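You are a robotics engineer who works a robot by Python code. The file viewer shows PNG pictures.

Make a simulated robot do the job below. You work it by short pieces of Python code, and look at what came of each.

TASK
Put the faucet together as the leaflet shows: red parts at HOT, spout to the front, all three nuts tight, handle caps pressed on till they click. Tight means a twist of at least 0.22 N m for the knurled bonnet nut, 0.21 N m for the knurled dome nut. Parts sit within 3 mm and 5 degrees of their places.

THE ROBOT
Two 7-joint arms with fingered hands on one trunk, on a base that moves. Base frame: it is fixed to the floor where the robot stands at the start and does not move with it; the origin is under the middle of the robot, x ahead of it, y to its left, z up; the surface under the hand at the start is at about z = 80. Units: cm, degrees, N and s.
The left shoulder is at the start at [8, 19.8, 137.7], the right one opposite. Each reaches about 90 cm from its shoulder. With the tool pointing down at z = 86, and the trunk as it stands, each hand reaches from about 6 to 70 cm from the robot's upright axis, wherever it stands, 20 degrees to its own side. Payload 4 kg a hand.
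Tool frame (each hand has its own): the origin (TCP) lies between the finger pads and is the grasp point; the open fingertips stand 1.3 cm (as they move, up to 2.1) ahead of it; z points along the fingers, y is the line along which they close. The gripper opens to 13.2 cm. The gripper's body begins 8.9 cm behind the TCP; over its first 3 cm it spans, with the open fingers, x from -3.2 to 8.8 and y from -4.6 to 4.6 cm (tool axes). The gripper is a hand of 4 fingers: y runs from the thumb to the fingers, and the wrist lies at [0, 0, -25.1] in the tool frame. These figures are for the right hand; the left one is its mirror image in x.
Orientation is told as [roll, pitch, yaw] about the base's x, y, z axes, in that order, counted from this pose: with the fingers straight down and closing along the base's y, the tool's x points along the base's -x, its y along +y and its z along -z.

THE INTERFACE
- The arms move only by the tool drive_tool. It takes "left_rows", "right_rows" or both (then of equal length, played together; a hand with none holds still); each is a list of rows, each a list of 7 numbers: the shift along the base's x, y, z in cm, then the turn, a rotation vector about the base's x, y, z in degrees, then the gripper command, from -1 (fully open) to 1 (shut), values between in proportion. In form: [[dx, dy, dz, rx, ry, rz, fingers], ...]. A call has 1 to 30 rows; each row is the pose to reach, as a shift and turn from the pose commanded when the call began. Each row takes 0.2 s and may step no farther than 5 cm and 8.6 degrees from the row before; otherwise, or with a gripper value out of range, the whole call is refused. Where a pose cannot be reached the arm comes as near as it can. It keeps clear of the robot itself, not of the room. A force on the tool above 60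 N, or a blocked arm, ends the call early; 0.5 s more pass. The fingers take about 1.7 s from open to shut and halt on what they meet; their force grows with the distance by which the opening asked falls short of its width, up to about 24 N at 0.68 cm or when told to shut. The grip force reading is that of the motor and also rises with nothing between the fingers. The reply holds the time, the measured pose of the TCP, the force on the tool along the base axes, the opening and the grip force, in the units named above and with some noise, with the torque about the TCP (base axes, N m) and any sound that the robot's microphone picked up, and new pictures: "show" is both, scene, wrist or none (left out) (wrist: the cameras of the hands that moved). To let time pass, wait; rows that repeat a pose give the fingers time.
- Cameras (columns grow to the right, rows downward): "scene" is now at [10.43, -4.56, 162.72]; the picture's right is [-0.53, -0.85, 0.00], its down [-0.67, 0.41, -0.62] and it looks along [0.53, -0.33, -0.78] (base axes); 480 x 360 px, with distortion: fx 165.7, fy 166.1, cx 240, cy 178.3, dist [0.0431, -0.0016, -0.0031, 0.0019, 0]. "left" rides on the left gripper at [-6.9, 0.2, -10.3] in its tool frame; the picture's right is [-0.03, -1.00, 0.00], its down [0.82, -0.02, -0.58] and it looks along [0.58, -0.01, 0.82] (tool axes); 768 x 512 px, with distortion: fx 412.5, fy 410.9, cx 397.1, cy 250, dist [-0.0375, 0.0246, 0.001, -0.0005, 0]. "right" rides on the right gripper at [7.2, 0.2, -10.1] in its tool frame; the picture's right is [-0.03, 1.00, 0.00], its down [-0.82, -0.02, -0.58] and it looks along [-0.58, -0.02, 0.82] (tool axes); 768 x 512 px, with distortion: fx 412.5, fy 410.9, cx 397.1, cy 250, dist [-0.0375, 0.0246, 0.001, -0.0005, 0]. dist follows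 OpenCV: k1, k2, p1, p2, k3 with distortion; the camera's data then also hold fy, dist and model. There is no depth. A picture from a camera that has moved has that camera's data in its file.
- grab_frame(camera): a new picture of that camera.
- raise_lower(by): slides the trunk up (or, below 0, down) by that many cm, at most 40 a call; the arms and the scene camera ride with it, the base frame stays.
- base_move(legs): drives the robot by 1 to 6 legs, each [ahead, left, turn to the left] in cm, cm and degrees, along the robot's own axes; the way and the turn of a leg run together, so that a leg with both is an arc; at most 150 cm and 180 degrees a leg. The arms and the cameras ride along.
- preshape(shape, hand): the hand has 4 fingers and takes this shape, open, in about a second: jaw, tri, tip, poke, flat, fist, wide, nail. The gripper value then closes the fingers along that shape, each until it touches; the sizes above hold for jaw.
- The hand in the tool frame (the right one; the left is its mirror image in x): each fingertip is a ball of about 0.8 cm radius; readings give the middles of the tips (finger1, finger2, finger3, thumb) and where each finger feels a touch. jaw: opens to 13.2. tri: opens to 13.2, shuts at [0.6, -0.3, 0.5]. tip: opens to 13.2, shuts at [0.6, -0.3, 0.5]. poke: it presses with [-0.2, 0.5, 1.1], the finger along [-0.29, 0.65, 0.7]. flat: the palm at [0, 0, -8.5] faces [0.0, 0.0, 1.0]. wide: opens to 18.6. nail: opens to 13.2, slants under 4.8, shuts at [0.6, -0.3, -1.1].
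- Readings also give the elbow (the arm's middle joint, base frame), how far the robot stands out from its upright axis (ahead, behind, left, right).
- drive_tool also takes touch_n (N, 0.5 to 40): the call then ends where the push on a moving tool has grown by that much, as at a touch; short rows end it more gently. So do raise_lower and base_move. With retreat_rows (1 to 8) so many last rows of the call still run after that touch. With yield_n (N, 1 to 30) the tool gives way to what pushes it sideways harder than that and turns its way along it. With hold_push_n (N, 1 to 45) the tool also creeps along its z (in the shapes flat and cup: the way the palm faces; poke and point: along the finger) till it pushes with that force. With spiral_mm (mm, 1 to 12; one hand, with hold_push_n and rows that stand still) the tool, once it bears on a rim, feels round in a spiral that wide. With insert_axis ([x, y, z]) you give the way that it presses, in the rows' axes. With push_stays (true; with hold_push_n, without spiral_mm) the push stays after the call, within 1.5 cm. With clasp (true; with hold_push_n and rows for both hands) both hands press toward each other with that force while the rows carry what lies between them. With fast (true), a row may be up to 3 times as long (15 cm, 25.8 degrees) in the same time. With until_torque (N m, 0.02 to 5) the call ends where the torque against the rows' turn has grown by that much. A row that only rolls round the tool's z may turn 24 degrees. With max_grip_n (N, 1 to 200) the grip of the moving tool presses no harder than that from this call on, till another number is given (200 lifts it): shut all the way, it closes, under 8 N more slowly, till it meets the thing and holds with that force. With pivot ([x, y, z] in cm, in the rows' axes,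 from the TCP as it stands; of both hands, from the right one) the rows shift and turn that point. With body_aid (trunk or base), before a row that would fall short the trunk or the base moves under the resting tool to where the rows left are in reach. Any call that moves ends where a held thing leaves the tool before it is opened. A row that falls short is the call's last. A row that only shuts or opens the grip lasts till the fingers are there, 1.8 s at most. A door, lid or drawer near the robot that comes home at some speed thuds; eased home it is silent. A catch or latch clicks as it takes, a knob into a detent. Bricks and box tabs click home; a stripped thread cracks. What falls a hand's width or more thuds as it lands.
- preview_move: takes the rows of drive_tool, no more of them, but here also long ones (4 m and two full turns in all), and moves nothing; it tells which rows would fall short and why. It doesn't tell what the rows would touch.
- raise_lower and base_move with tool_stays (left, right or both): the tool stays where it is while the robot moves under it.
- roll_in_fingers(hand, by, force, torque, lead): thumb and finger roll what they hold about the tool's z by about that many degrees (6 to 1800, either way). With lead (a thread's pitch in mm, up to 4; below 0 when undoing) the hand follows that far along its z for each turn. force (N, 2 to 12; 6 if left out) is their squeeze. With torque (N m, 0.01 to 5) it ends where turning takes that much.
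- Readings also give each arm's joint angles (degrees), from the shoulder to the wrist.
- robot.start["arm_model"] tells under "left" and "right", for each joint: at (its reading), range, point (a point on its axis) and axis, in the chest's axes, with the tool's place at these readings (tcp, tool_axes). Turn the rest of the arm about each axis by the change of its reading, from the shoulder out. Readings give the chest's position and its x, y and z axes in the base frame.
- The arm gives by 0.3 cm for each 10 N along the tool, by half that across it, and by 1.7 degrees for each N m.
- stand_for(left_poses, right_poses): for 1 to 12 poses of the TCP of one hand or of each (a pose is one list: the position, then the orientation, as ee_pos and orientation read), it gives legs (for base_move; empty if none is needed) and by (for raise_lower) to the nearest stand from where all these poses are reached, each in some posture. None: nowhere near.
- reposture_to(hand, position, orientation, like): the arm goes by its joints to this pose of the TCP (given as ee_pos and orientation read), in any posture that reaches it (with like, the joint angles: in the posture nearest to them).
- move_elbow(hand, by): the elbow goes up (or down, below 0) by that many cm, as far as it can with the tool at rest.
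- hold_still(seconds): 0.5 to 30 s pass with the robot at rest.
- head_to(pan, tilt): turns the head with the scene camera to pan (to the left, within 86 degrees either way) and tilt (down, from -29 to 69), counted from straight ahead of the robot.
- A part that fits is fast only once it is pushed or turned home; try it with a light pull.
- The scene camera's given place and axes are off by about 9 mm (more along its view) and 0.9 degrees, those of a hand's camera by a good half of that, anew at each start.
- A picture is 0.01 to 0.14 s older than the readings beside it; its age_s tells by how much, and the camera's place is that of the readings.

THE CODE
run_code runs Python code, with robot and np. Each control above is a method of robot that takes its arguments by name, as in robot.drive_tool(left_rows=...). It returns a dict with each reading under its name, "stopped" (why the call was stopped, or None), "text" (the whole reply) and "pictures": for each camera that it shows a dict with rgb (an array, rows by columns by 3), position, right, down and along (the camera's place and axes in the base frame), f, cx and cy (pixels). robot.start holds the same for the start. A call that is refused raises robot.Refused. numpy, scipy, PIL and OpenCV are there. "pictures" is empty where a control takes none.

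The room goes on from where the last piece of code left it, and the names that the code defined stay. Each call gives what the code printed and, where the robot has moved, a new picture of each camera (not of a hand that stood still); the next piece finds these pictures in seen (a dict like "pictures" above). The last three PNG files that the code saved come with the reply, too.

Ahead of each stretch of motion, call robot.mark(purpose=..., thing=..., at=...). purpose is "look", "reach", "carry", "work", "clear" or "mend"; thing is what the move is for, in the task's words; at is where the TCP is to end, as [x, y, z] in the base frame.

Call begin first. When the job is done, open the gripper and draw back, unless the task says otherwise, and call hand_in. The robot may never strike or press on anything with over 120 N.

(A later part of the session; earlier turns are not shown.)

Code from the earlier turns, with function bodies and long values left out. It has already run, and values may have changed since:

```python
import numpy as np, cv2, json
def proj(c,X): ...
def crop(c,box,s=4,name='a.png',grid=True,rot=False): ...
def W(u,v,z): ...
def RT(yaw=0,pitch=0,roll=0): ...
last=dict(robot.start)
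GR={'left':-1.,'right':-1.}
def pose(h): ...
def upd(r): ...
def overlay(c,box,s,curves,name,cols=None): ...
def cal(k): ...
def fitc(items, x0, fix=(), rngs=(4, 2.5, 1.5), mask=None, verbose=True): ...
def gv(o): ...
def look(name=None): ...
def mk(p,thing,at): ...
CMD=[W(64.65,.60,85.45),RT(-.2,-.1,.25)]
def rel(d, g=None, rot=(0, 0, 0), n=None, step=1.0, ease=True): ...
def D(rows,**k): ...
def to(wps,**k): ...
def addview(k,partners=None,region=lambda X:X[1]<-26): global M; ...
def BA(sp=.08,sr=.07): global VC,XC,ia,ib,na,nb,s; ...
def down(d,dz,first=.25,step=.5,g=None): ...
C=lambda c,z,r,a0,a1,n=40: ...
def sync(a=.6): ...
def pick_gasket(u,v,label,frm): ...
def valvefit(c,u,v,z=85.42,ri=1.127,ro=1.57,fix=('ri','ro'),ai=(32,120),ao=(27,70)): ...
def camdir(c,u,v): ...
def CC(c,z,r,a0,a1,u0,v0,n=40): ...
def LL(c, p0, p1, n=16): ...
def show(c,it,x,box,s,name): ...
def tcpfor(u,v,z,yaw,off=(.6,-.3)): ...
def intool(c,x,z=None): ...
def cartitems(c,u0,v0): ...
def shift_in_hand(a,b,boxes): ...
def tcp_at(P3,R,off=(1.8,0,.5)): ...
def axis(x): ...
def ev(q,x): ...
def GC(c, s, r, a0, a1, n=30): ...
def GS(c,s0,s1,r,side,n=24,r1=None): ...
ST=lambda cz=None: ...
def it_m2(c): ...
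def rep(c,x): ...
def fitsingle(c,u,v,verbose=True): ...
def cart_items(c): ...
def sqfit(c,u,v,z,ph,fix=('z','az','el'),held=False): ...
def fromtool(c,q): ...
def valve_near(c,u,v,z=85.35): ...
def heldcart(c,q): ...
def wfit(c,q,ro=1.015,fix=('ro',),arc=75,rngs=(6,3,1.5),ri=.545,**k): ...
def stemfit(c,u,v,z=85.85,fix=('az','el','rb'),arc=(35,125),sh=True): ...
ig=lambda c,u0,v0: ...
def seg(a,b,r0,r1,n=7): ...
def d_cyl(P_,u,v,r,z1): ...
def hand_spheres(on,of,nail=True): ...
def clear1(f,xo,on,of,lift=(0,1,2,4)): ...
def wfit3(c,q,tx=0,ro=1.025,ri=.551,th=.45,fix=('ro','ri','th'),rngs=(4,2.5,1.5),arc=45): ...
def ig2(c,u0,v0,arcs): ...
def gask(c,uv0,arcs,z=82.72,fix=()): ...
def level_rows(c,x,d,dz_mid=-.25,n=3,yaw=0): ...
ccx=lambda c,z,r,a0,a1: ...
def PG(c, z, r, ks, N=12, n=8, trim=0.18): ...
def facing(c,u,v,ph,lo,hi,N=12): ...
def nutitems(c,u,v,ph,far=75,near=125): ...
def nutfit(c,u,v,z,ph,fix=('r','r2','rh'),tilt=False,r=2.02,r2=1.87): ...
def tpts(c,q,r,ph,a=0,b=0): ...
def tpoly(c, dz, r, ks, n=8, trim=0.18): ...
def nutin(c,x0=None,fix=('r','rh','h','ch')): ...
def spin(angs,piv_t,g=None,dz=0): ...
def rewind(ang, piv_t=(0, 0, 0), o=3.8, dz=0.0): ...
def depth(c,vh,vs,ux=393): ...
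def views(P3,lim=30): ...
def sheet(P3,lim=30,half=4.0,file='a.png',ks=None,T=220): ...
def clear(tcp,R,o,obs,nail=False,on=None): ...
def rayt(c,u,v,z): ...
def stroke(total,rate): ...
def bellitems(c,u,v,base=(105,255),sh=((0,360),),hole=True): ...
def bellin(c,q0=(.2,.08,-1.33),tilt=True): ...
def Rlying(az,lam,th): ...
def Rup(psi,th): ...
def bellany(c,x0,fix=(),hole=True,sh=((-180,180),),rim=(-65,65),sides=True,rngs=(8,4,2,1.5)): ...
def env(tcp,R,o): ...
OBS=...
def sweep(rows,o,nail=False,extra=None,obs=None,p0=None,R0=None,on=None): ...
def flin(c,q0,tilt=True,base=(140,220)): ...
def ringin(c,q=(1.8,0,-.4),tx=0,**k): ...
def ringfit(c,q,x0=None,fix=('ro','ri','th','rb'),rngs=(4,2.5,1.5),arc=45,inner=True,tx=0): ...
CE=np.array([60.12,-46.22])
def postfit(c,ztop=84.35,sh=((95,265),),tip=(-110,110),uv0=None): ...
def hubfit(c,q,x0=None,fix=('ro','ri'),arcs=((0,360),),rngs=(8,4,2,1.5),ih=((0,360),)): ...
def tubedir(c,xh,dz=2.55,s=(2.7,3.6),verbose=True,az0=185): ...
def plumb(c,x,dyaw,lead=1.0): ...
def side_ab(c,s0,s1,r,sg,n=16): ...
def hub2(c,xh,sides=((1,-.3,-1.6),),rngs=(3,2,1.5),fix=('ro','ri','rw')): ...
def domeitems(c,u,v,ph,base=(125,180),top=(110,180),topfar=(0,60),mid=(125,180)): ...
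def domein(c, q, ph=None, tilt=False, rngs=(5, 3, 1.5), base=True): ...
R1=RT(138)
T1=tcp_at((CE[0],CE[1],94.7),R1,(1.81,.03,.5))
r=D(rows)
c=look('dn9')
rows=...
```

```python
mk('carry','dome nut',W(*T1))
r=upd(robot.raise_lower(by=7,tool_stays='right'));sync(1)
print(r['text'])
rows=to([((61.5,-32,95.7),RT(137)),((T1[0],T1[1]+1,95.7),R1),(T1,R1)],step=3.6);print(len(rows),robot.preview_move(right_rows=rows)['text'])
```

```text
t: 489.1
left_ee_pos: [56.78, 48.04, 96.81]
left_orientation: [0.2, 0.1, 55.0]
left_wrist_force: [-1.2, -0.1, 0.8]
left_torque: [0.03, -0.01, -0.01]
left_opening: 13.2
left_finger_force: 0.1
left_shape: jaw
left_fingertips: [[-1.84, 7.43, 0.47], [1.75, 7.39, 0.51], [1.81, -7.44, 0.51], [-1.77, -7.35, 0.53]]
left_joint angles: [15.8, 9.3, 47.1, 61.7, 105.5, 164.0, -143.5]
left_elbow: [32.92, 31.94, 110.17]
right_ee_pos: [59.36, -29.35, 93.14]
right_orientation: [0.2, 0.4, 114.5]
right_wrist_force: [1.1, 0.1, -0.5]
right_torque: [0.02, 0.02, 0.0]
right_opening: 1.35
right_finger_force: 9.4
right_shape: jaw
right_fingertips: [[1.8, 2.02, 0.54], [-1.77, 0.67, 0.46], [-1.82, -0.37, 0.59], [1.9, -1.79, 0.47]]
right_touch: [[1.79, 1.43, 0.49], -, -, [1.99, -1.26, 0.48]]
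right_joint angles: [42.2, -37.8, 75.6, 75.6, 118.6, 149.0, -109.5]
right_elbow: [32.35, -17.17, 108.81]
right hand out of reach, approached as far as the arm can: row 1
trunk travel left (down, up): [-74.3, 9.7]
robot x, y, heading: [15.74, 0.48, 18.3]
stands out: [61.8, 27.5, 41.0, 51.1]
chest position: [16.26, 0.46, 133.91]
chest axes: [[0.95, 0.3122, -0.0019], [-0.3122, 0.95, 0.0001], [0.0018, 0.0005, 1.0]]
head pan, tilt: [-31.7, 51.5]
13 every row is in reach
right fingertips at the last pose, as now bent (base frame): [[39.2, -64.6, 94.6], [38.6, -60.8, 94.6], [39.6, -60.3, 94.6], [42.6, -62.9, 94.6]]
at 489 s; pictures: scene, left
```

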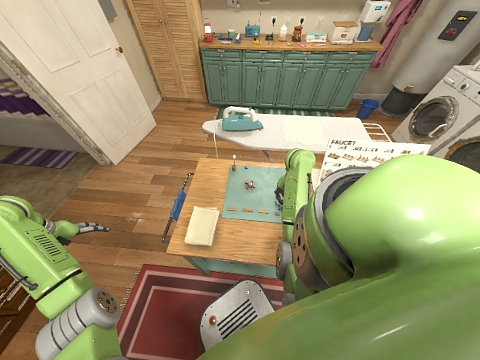

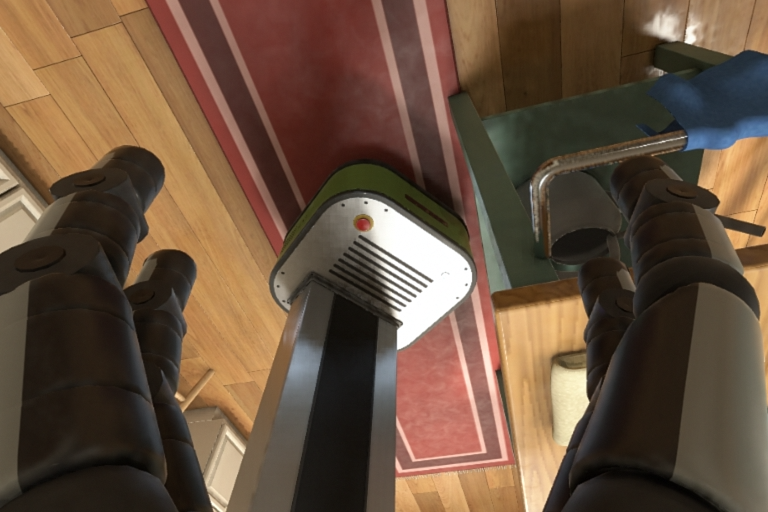

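```python
rows=to([((68,-20,93.2),RT(131)),((65,-36,94.2),RT(134)),((T1[0]+.6,T1[1]+1,95.4),R1),(T1,R1)],step=3.6);print(len(rows),robot.preview_move(right_rows=rows)['text'])
print(sweep(rows,0,on=2.4,extra=(np.array([[1.8,0,.2]]),[1.7])))
r=D(rows);print(r['right_fingertips'],[l for l in r['text'].split('\n') if 'allow' in l or 'chest p' in l])
c=look('dn10');crop(c,(290,10,500,220),5,'a.png')
x,it=domein(c,(1.82,0,-1.16),rngs=(4,2,1.5))
```

```text
13 every row is in reach
right fingertips at the last pose, as now bent (base frame): [[39.2, -64.6, 94.6], [38.6, -60.8, 94.6], [39.6, -60.3, 94.6], [42.6, -62.9, 94.6]]
{}
t=492.7 right uvz=[ 58.9  -44.73  94.99] o=[  0.1   0.2 138. ] F=[ 0.13 -0.06 -2.  ] T=[0.02, -0.01, 0.02] open=1.35 gf=9.4 stop=None
   read-cmd [ 0.1   0.25 -0.21] [ 0.1  0.2 -0. ] J [95.6, -0.4, 70.3, 37.5, 128.7, 136.5, -157.1]
    right_touch: [[1.8, 1.37, 0.53], -, -, [1.89, -1.31, 0.54]]
[[1.8, 2.02, 0.54], [-1.77, 0.67, 0.46], [-1.82, -0.37, 0.59], [1.9, -1.79, 0.47]] ["right joints allow a turn about the tool's z of: [350.0, -20.0]", 'chest position: [15.99, 0.16, 133.76]']
{'u': 60.273, 'v': -45.865, 'z': 96.345, 'ph': 335.078} n 78 med 0.27
in tool [ 1.87  0.01 -1.3 ] phase 18.0
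at 493 s; pictures: scene, right, a.png
```

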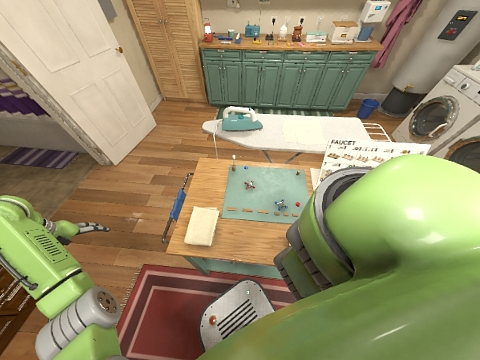

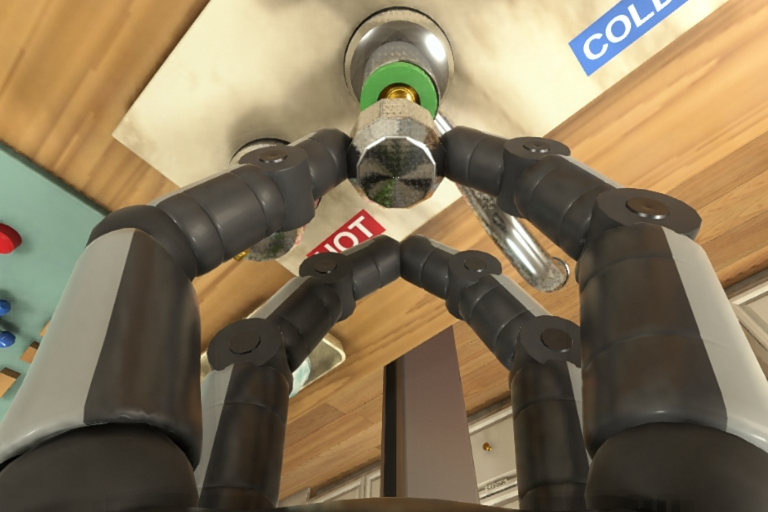

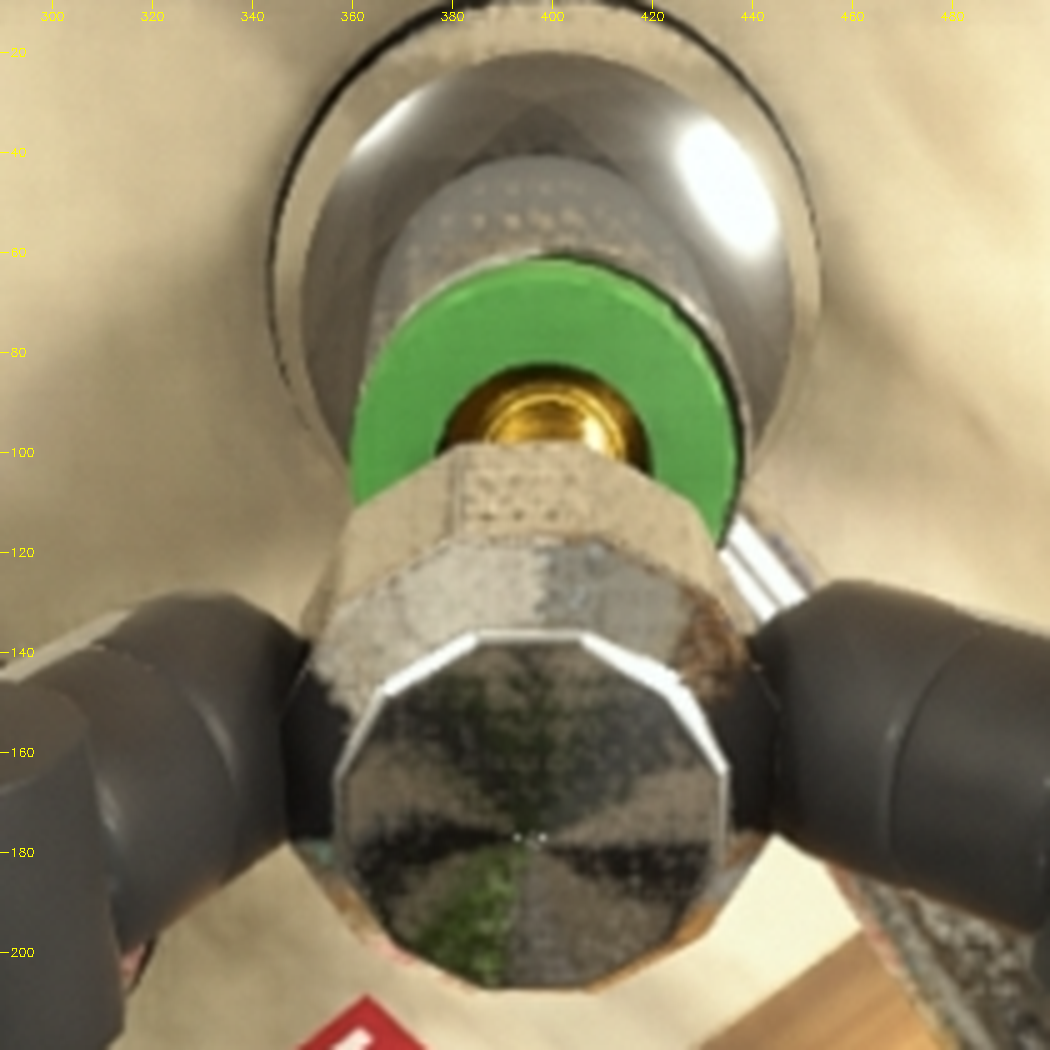

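```python
def domefit(c,q,ph=None,x0=None,fix=(),rngs=(4,2,1.5)):
    P=fromtool(c,q);u,v=P[:2];ph=camdir(c,u,v)+180+15 if ph is None else ph
    it=PG(c,'z-.33',1.04,facing(c,u,v,ph,100,180))+PG(c,'z-.33',1.04,facing(c,u,v,ph,0,80))+PG(c,'z-2.47',1.41,facing(c,u,v,ph,130,180))+PG(c,'z-.85',1.41,facing(c,u,v,ph,130,180))
    x=dict(u=u,v=v,z=P[2],ph=ph,a=0,b=0);x.update(x0 or {})
    x=fitc(it,x,fix=fix,rngs=rngs);nn=c['ctcp'][1].T@W(-x['a'],-x['b'],1)
    print('in tool',intool(c,x),'bottom',intool(c,x)-2.47*nn,'tilt',np.degrees(np.arctan2(-nn[:2],-nn[2])),'phase',round((x['ph']-camdir(c,u,v))%30,1));return x,it
for n in ('dn6','dn7','dn8','dn9','dn10'):
    cc=cal(n);xx,it=domefit(cc,(1.82,0,-1.16),ph=327.4 if n=='dn6' else None,x0=dict(z=cc['ctcp'][0][2]+1.12),fix=('z',))
xn=xx
it2=[CC(c,'z','ro',100,260,*CE),CC(c,'z','ri',110,250,*CE)]
xr=fitc(it2,dict(u=CE[0],v=CE[1],z=89.55,ro=1.45,ri=.866),fix=('z',),rngs=(8,4,2,1.5));print('ring',intool(c,xr),intool(c,xr,90.6))
xf,it3=postfit(c,sh=((100,260),))
overlay(c,(330,0,470,215),5,[proj(c,f(xn)) for _,f in it]+[proj(c,f(xr)) for _,f in it2]+[proj(c,f(xf)) for _,f in it3],'a.png')
crop(c,(365,70,435,115),12,'b.png')
```

```text
{'u': 69.732, 'v': 4.671, 'z': np.float64(83.52), 'ph': 327.346, 'a': 0.022, 'b': 0.018} n 119 med 0.22
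in tool [ 1.83  0.02 -1.11] bottom [ 1.83 -0.06  1.36] tilt [ 0.01 -1.75] phase 6.9
{'u': 69.902, 'v': 4.651, 'z': np.float64(83.471), 'ph': 327.848, 'a': 0.0, 'b': -0.019} n 104 med 0.19
in tool [ 1.81  0.03 -1.11] bottom [1.83 0.05 1.36] tilt [0.45 0.42] phase 15.7
{'u': 69.855, 'v': 4.803, 'z': np.float64(86.666), 'ph': 327.577, 'a': 0.015, 'b': -0.012} n 117 med 0.3
in tool [ 1.77  0.06 -1.11] bottom [1.81 0.04 1.36] tilt [ 0.85 -0.32] phase 15.7
{'u': 67.137, 'v': -8.51, 'z': np.float64(94.253), 'ph': 330.849, 'a': 0.013, 'b': -0.027} n 119 med 0.27
in tool [ 1.78  0.03 -1.1 ] bottom [1.83 0.05 1.37] tilt [1.12 0.35] phase 17.4
{'u': 60.221, 'v': -45.825, 'z': np.float64(96.163), 'ph': 333.804, 'a': 0.0, 'b': -0.038} n 114 med 0.28
in tool [ 1.81  0.01 -1.11] bottom [1.86 0.08 1.36] tilt [1.25 1.59] phase 16.7
{'u': 60.149, 'v': -45.992, 'z': 89.55, 'ro': 1.569, 'ri': 0.858} n 73 med 0.05
ring [1.84 0.18 5.5 ] [1.85 0.18 4.45]
{'u': 60.35, 'v': -46.384, 'z': 84.511} n 28 med 0.2
flange [ 2.23  0.34 10.54] [2.25 0.34 5.05]
at 493 s; pictures: a.png, b.png
```

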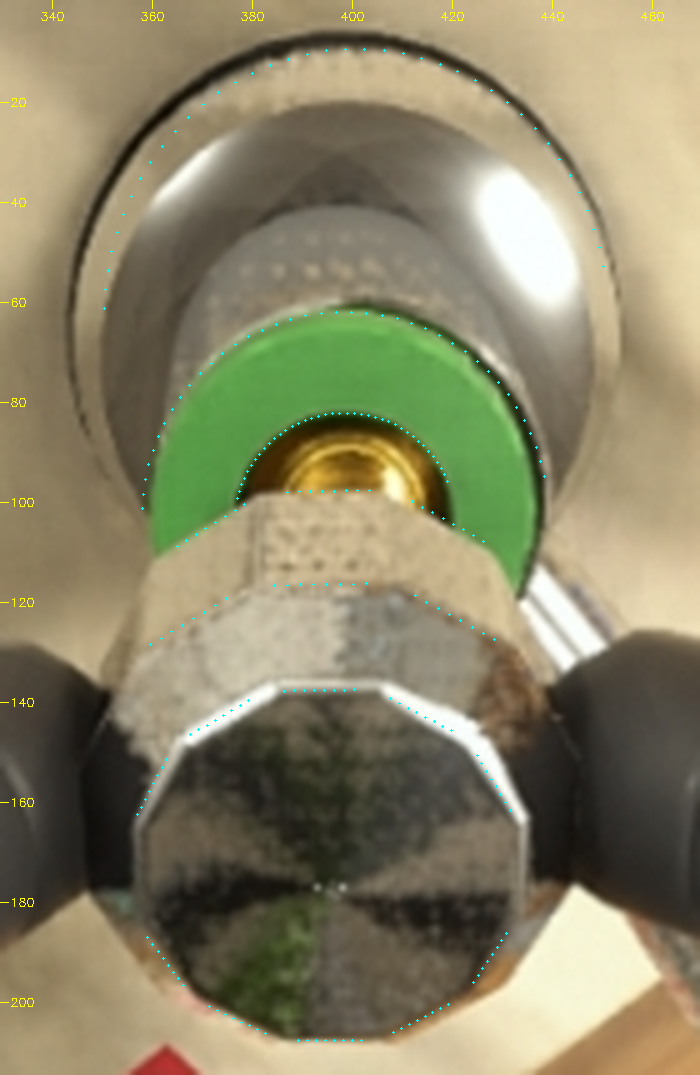

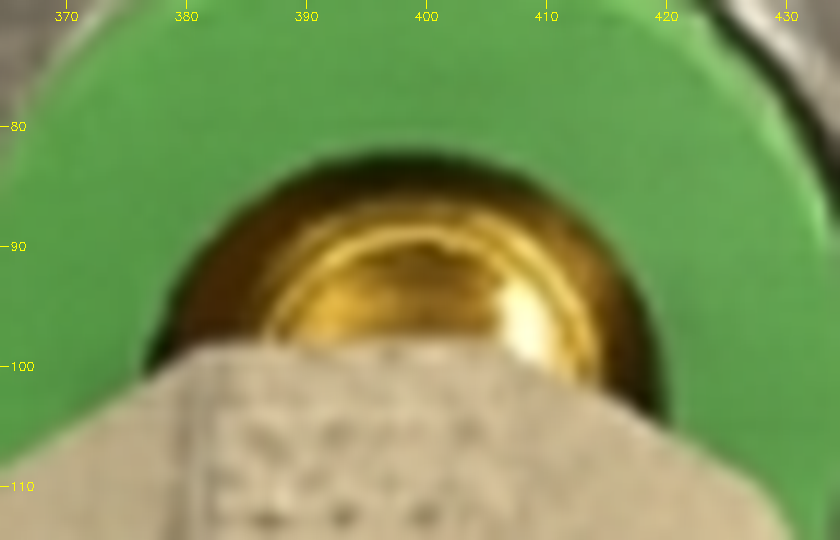

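```python
mk('carry','dome nut',CMD[0]-[0,0,3.8])
r=D(rel((0,.06,-2.6),n=4))
c=look('dn11');crop(c,(290,10,500,220),5,'a.png')
xn,it=domefit(c,(1.82,0,-1.16),x0=dict(z=c['ctcp'][0][2]+1.12),fix=('z',))
it2=[CC(c,'z',1.569,115,245,*CE)]
xr=fitc(it2,dict(u=CE[0],v=CE[1]+.15,z=89.55),fix=('z',),rngs=(6,4,2,1.5));print('ring',intool(c,xr),intool(c,xr,90.6))
overlay(c,(330,20,470,215),5,[proj(c,f(xn)) for _,f in it]+[proj(c,f(xr)) for _,f in it2],'a.png')
```

```text
t=493.8 right uvz=[ 58.81 -44.77  92.54] o=[  0.   0. 138.] F=[-0.38  0.18 -0.5 ] T=[0.06, 0.02, -0.02] open=1.35 gf=9.6 stop=None
   read-cmd [ 0.02  0.15 -0.06] [0. 0. 0.] J [95.6, -0.2, 66.0, 39.0, 131.5, 132.4, -154.1]
    right_touch: [[1.87, 1.41, 0.44], -, -, [2.02, -1.27, 0.44]]
{'u': 60.221, 'v': -45.868, 'z': np.float64(93.588), 'ph': 334.441, 'a': 0.003, 'b': -0.028} n 111 med 0.25
in tool [ 1.81  0.02 -1.12] bottom [1.86 0.06 1.35] tilt [1.19 0.91] phase 17.3
{'u': 60.218, 'v': -46.069, 'z': 89.55} n 40 med 0.27
ring [1.94 0.17 2.92] [1.94 0.17 1.87]
at 494 s; pictures: scene, right, a.png
```

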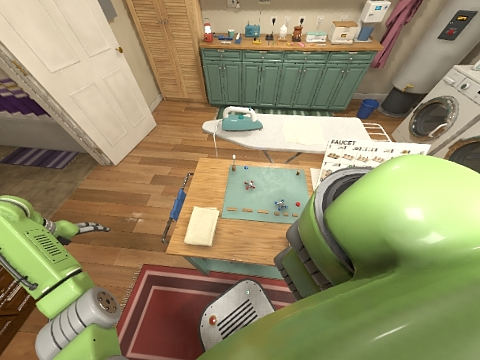

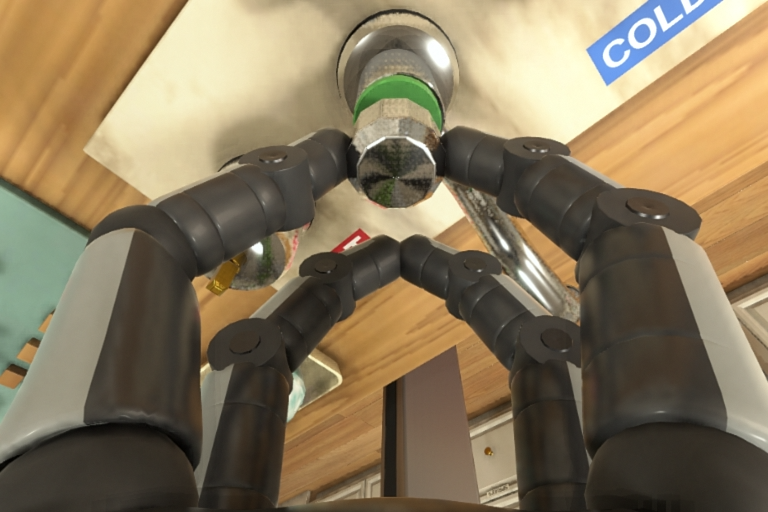

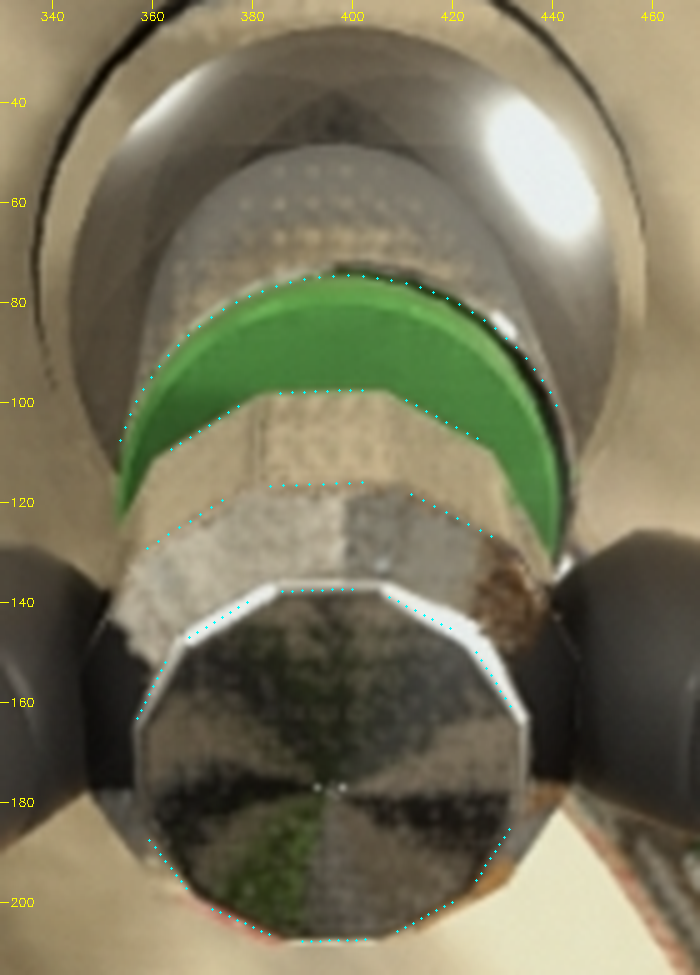

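```python
for n in ('dn10','dn11'):
    cc=cal(n)
    it2=[CC(cc,'z',1.49,105,255,*CE)]
    xr=fitc(it2,dict(u=CE[0],v=CE[1]+.2,z=89.05),fix=('z',),rngs=(5,3,2,1.5));print(n,'ring bottom',intool(cc,xr))
    it3=[CC(cc,'z',1.43,105,255,*CE)]
    xt=fitc(it3,dict(u=xr['u'],v=xr['v'],z=89.55),fix=('z',),rngs=(2,1.5));print(n,'ring top',intool(cc,xt))
    it4=[CC(cc,'z',2.452,110,250,*CE)]
    xf=fitc(it4,dict(u=xr['u'],v=xr['v'],z=84.09),fix=('z',),rngs=(3,2,1.5));print(n,'flange',intool(cc,xf),intool(cc,xf,90.6))
overlay(c,(330,20,470,150),7,[proj(c,f(xr)) for _,f in it2]+[proj(c,f(xt)) for _,f in it3]+[proj(c,f(xf)) for _,f in it4],'a.png')
```

```text
{'u': 60.158, 'v': -45.985, 'z': 89.05} n 37 med 0.22
dn10 ring bottom [1.84 0.17 6.  ]
{'u': 60.173, 'v': -45.982, 'z': 89.55} n 32 med 0.22
dn10 ring top [1.85 0.16 5.5 ]
{'u': 60.08, 'v': -46.032, 'z': 84.09} n 38 med 0.03
dn10 flange [ 1.8   0.26 10.96] [1.82 0.26 4.45]
{'u': 60.211, 'v': -46.099, 'z': 89.05} n 39 med 0.21
dn11 ring bottom [1.96 0.19 3.42]
{'u': 60.219, 'v': -46.087, 'z': 89.55} n 23 med 0.38
dn11 ring top [1.96 0.18 2.92]
{'u': 60.135, 'v': -46.056, 'z': 84.09} n 39 med 0.06
dn11 flange [1.87 0.2  8.38] [1.87 0.21 1.87]
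at 494 s; pictures: a.png
```

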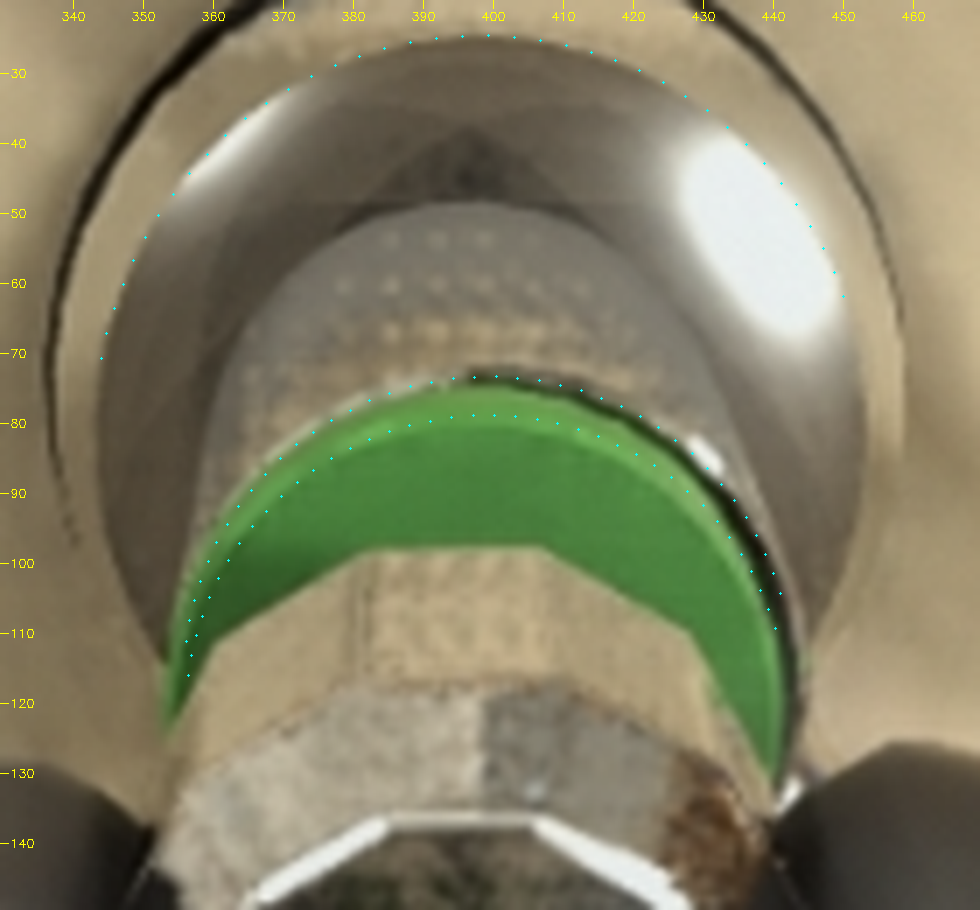

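```python
r=D(down((-.06,-.07),1.9,first=.2,step=.3),touch_n=2.5)
c=look('dn12')
xn,it=domefit(c,(1.82,0,-1.16),x0=dict(z=c['ctcp'][0][2]+1.12),fix=('z',))
it4=[CC(c,'z',2.452,110,250,*CE)]
xf=fitc(it4,dict(u=CE[0],v=CE[1]+.15,z=84.09),fix=('z',),rngs=(3,2,1.5));print('flange',intool(c,xf),intool(c,xf,90.6))
overlay(c,(330,10,470,215),5,[proj(c,f(xn)) for _,f in it]+[proj(c,f(xf)) for _,f in it4],'a.png')
```

```text
t=495.1 right uvz=[ 58.85 -44.88  92.09] o=[  0.   0. 138.] F=[ 0.11 -0.6  -1.3 ] T=[0.05, -0.01, -0.03] open=1.36 gf=10.2 stop=stopped in row 4 (right hand): the force on the tool changed by as much as was asked; the commanded pose now lies on the row's line, as far along as the tool got
   read-cmd [0. 0. 0.] [0. 0. 0.] J [95.7, -0.2, 65.3, 39.3, 132.0, 131.6, -153.7]
    right_touch: [[1.75, 1.35, 0.47], -, -, [1.85, -1.27, 0.55]]
    stopped in row 4 (right hand): the force on the tool changed by as much as was asked; the commanded pose now lies on the row's line, as far along as the tool got
{'u': 60.073, 'v': -45.943, 'z': np.float64(93.247), 'ph': 332.802, 'a': 0.041, 'b': -0.007} n 112 med 0.22
in tool [ 1.79  0.09 -1.12] bottom [1.88 0.03 1.35] tilt [ 2.09 -1.28] phase 15.9
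{'u': 60.085, 'v': -46.063, 'z': 84.09} n 39 med 0.22
flange [1.89 0.17 8.04] [1.88 0.17 1.53]
at 495 s; pictures: scene, right, a.png
```

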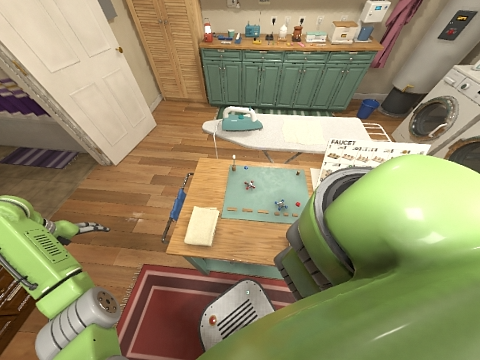

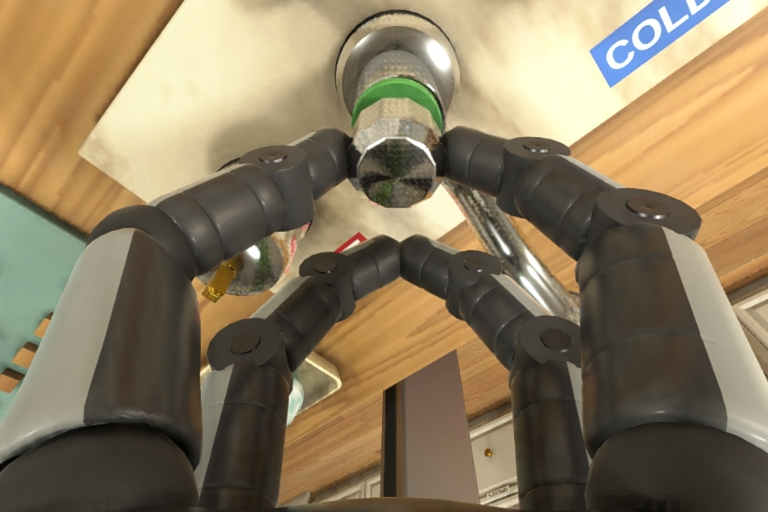

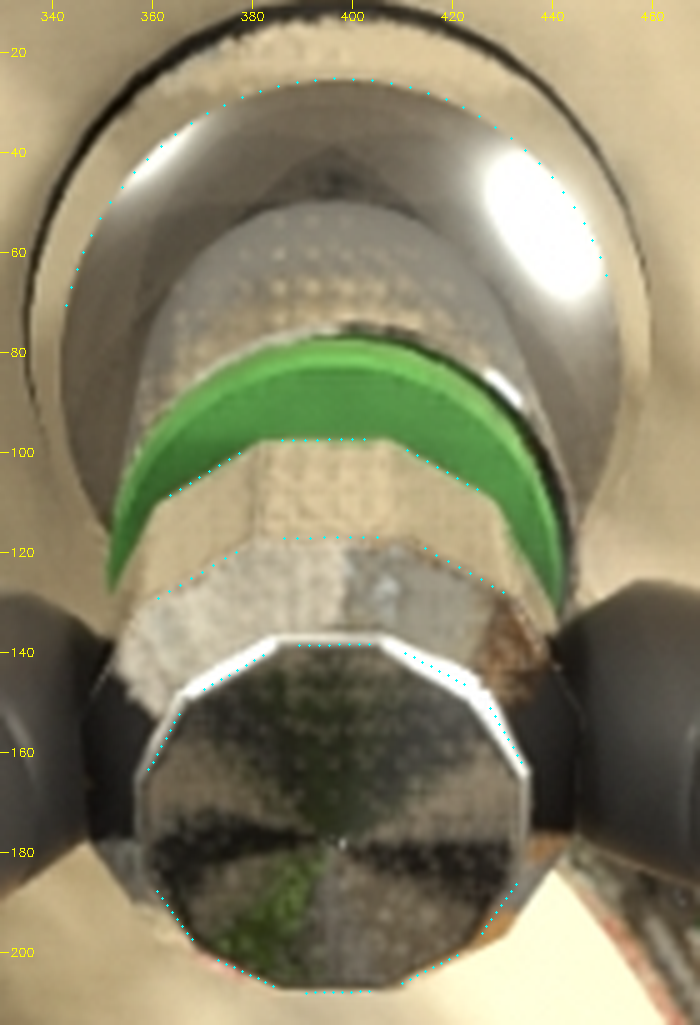

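```python
mk('work','dome nut',CMD[0]-[0,0,1.1])
rows=[[*map(float,W(-.1,-.11,0)),0,0,0,1.]]*6
r=D(rows,hold_push_n=2.5)
c=look('dn13')
xn,it=domefit(c,(1.82,0,-1.16),x0=dict(z=c['ctcp'][0][2]+1.12),fix=('z',))
it4=[CC(c,'z',2.452,110,250,*CE)]
xf=fitc(it4,dict(u=CE[0],v=CE[1]+.15,z=84.09),fix=('z',),rngs=(3,2,1.5));print('flange',intool(c,xf),intool(c,xf,90.6))
overlay(c,(330,10,470,215),5,[proj(c,f(xn)) for _,f in it]+[proj(c,f(xf)) for _,f in it4],'a.png')
```

```text
t=496.6 right uvz=[ 58.67 -44.92  91.55] o=[  0.   0. 138.] F=[2.27 0.5  0.  ] T=[0.01, -0.03, 0.07] open=1.36 gf=9.3 stop=None
   read-cmd [0. 0. 0.] [0. 0. 0.] J [95.9, 0.2, 64.2, 39.4, 132.8, 130.5, -153.2]
    right_touch: [[1.84, 1.4, 0.57], -, -, [1.92, -1.29, 0.48]]
{'u': 60.237, 'v': -46.077, 'z': np.float64(92.576), 'ph': 332.427, 'a': 0.024, 'b': -0.0} n 112 med 0.21
in tool [ 1.84  0.03 -1.12] bottom [ 1.89 -0.01  1.35] tilt [ 1.09 -0.92] phase 15.4
{'u': 60.191, 'v': -46.06, 'z': 84.09} n 38 med 0.19
flange [1.81 0.05 7.36] [1.8  0.05 0.85]
at 497 s; pictures: scene, right, a.png
```

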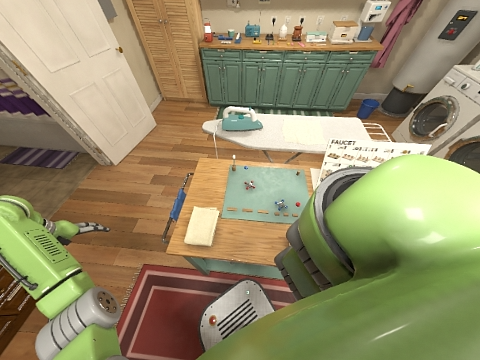

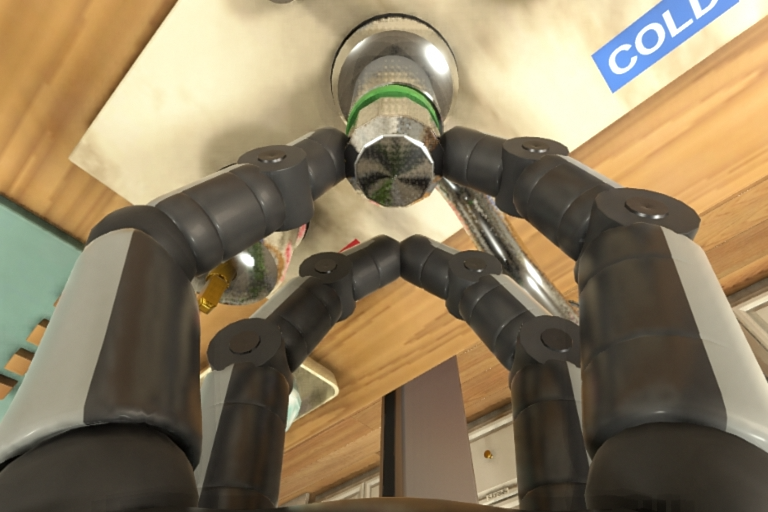

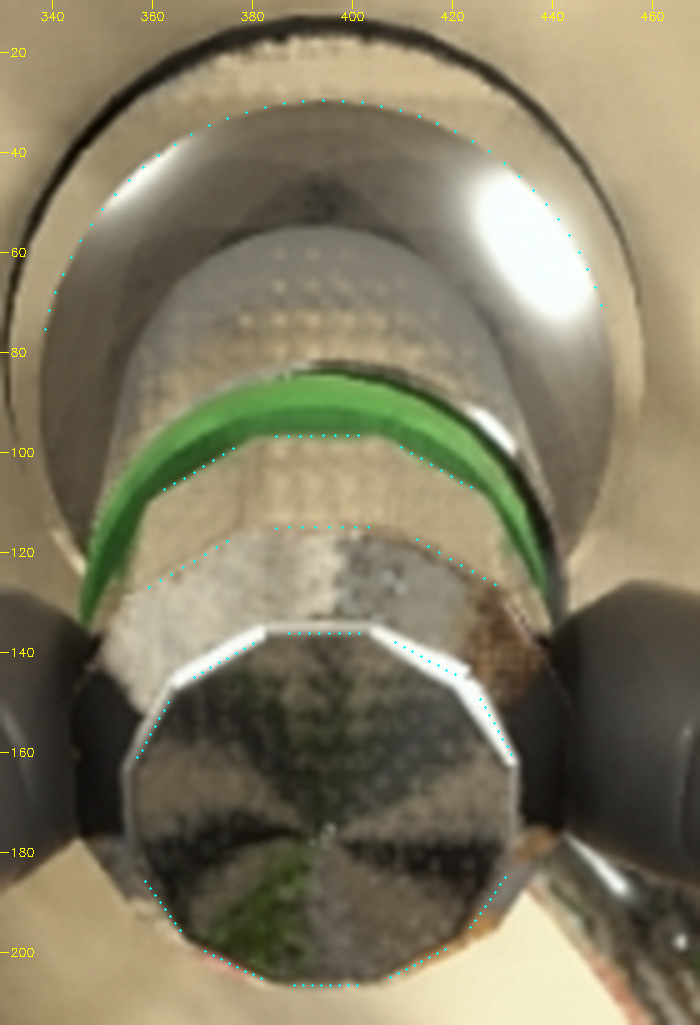

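```python
PIV=(1.84,0.,0)
def turn(total,rate,piv=PIV,**k):
    p,R=pose('right');pv=R@np.array(piv,float);pv[2]=0
    angs=stroke(total,rate)
    try:
        r=D([[0,0,0,0,0,float(a),GR['right']] for a in angs],pivot=[float(v) for v in pv],**k);print('with pivot');return r
    except robot.Refused as e: print('refused pivot:',e)
    try:
        r=D(spin(angs,piv),**k);print('with spin');return r
    except robot.Refused as e: print('refused spin:',e)
mk('work','dome nut',CMD[0])
r=turn(315,15,hold_push_n=2.5,until_torque=.2)
c=look('dn14');crop(c,(290,10,500,220),5,'a.png')
```

```text
refused pivot: row 2 steps farther than a row can; nothing moved
refused spin: row 2 steps farther than a row can; nothing moved
at 497 s; pictures: scene, a.png
```

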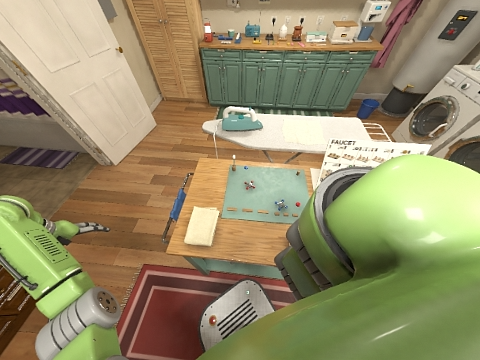

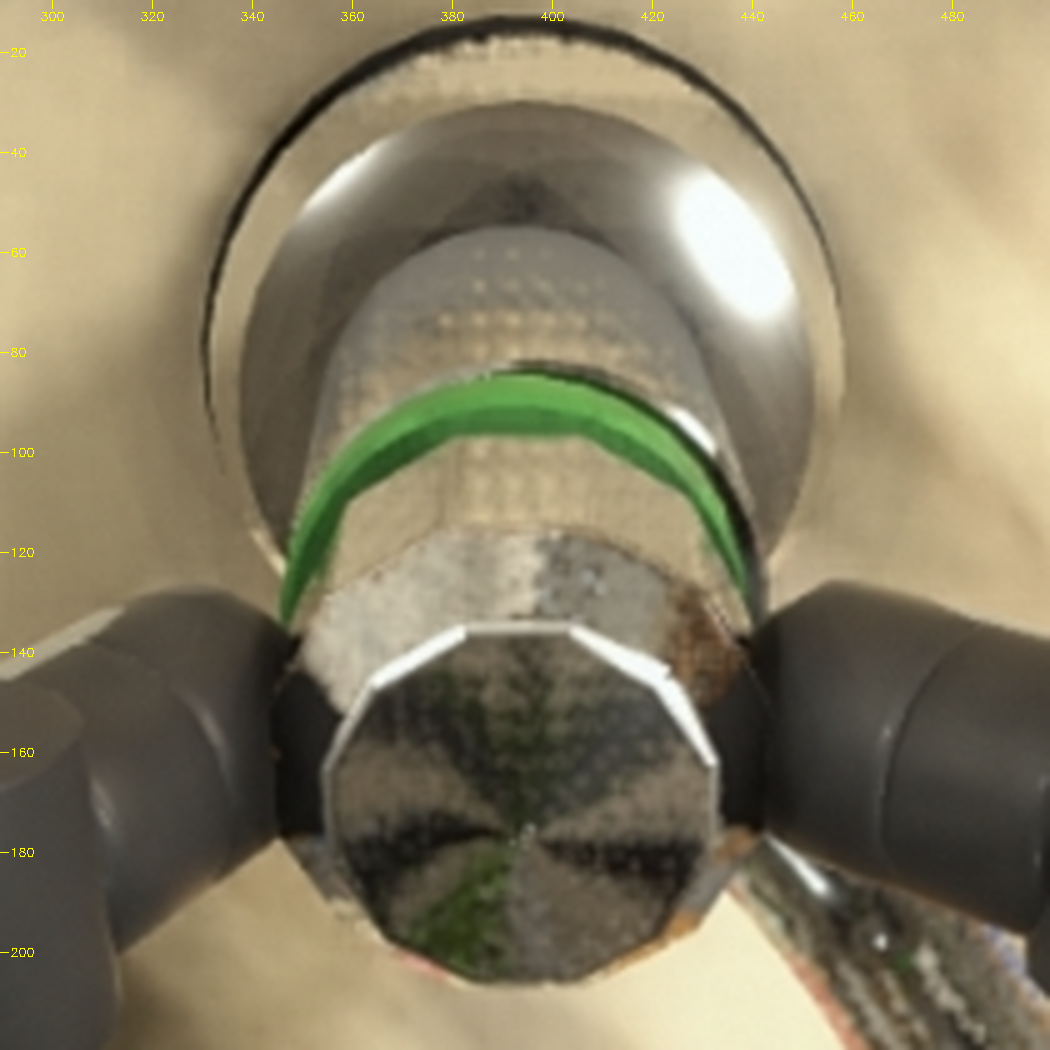

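```python
angs=-np.r_[4,4+8.5*np.arange(1,29),4+8.5*28+5]
print(len(angs),angs[-1])
r=D(spin(angs,PIV),hold_push_n=2.5,until_torque=.2)
c=look('dn14');crop(c,(290,10,500,220),5,'a.png')
xn,it=domefit(c,(1.82,0,-1.16),x0=dict(z=c['ctcp'][0][2]+1.12),fix=('z',))
```

```text
30 -247.0
t=503.1 right uvz=[ 59.34 -47.86  91.38] o=[  -0.2    0.2 -109.4] F=[0.58 0.74 1.5 ] T=[0.0, -0.03, 0.02] open=1.26 gf=10.4 stop=None
   read-cmd [0. 0. 0.] [0. 0. 0.] J [97.0, 23.0, 19.8, 69.2, 120.7, 147.1, 81.0]
    right_touch: [[1.75, 1.51, 0.62], -, -, [1.89, -1.22, 0.46]]
{'u': 59.904, 'v': -46.126, 'z': np.float64(92.554), 'ph': 88.348, 'a': 0.025, 'b': 0.008} n 116 med 0.25
in tool [ 1.8   0.03 -1.11] bottom [1.83 0.1  1.36] tilt [0.68 1.62] phase 19.6
at 503 s; pictures: scene, right, a.png
```

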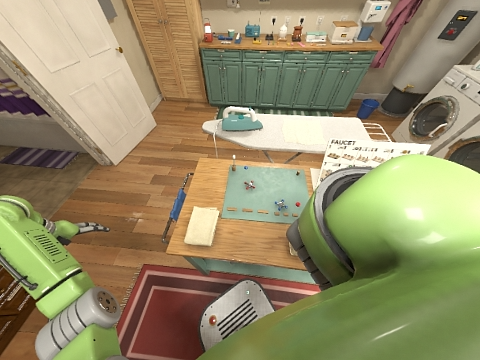

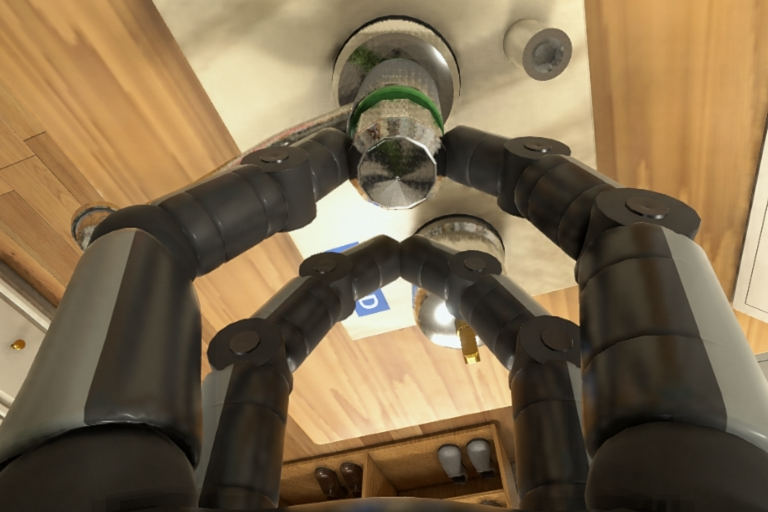

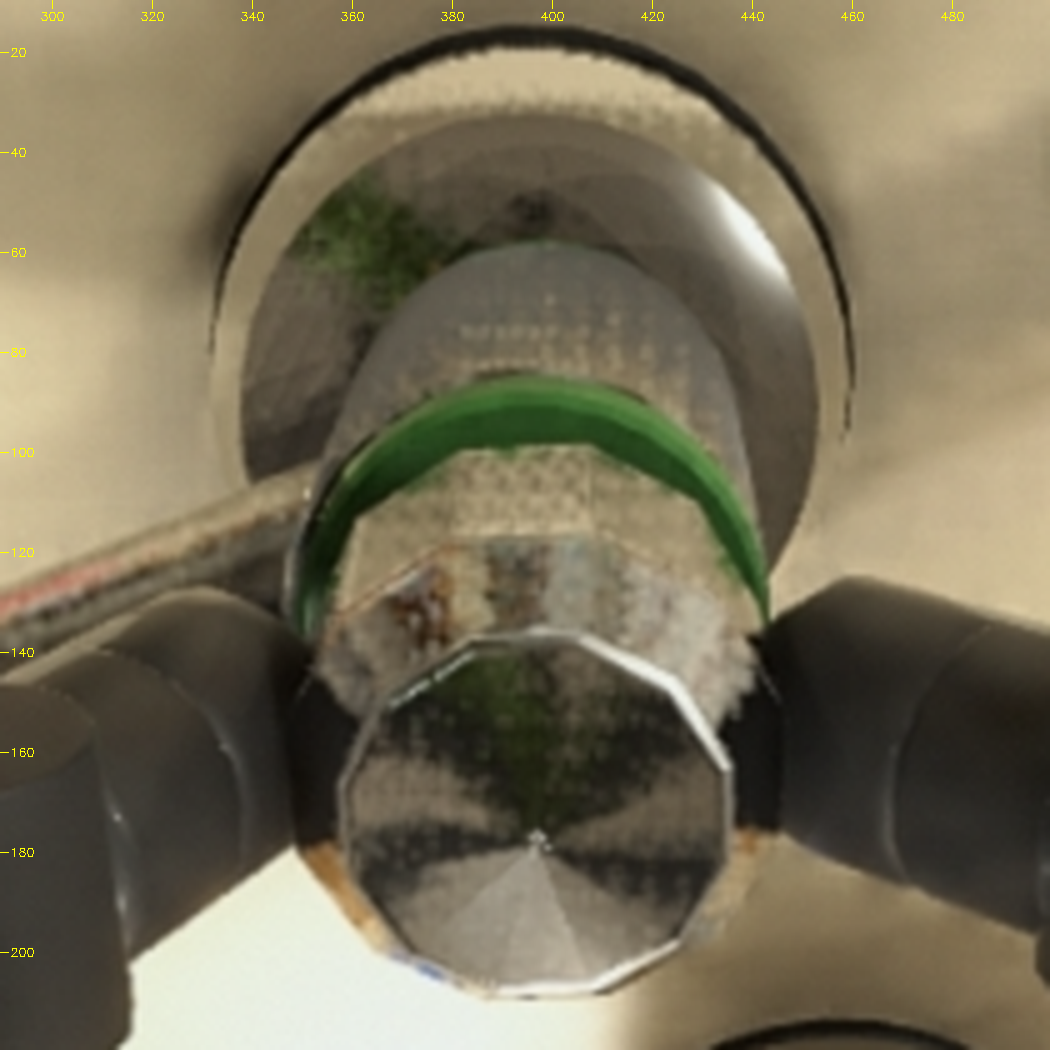

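```python
r=D(spin(stroke(80,8.4),PIV),hold_push_n=2.5,until_torque=.2)
TURNED=247+80
c=look('dn15')
xn,it=domefit(c,(1.82,0,-1.16),x0=dict(z=c['ctcp'][0][2]+1.12),fix=('z',))
def rewind2(ang,piv=PIV,o=4.0,dz=0.,rate=22):
    g=gv(o);rows=[[0,0,0,0,0,0,g]]+spin(-stroke(ang,rate),piv,g=g,dz=dz)
    rows+=[rows[-1],rows[-1][:6]+[1.]]
    return rows
print(robot.preview_move(right_rows=rewind2(330))['text'])
print(sweep(rewind2(330),4.0,obs={k:v for k,v in OBS.items() if k not in('cen',)}))
crop(c,(290,10,500,220),5,'a.png')
```

```text
t=505.8 right uvz=[ 58.26 -45.86  91.26] o=[ -0.3   0.  170.5] F=[3.29 0.02 1.2 ] T=[-0.03, -0.06, 0.03] open=1.3 gf=9.9 stop=None
   read-cmd [0. 0. 0.] [0. 0. 0.] J [97.0, 22.6, 11.2, 82.3, 112.3, 157.2, 152.6]
    right_touch: [[1.76, 1.43, 0.47], -, -, [1.92, -1.16, 0.6]]
{'u': 60.123, 'v': -46.021, 'z': np.float64(92.452), 'ph': 366.92, 'a': 0.028, 'b': -0.019} n 107 med 0.19
in tool [ 1.81  0.05 -1.12] bottom [1.89 0.09 1.35] tilt [1.7  1.07] phase 17.9
every row is in reach
right fingertips at the last pose, as now bent (base frame): [[39.1, -64.8, 90.7], [38.3, -61.0, 90.7], [39.3, -60.5, 90.7], [42.4, -62.9, 90.7]]
{'hubc': (1.19, 1), 'tube': (0.66, 18)}
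at 506 s; pictures: scene, right, a.png
```

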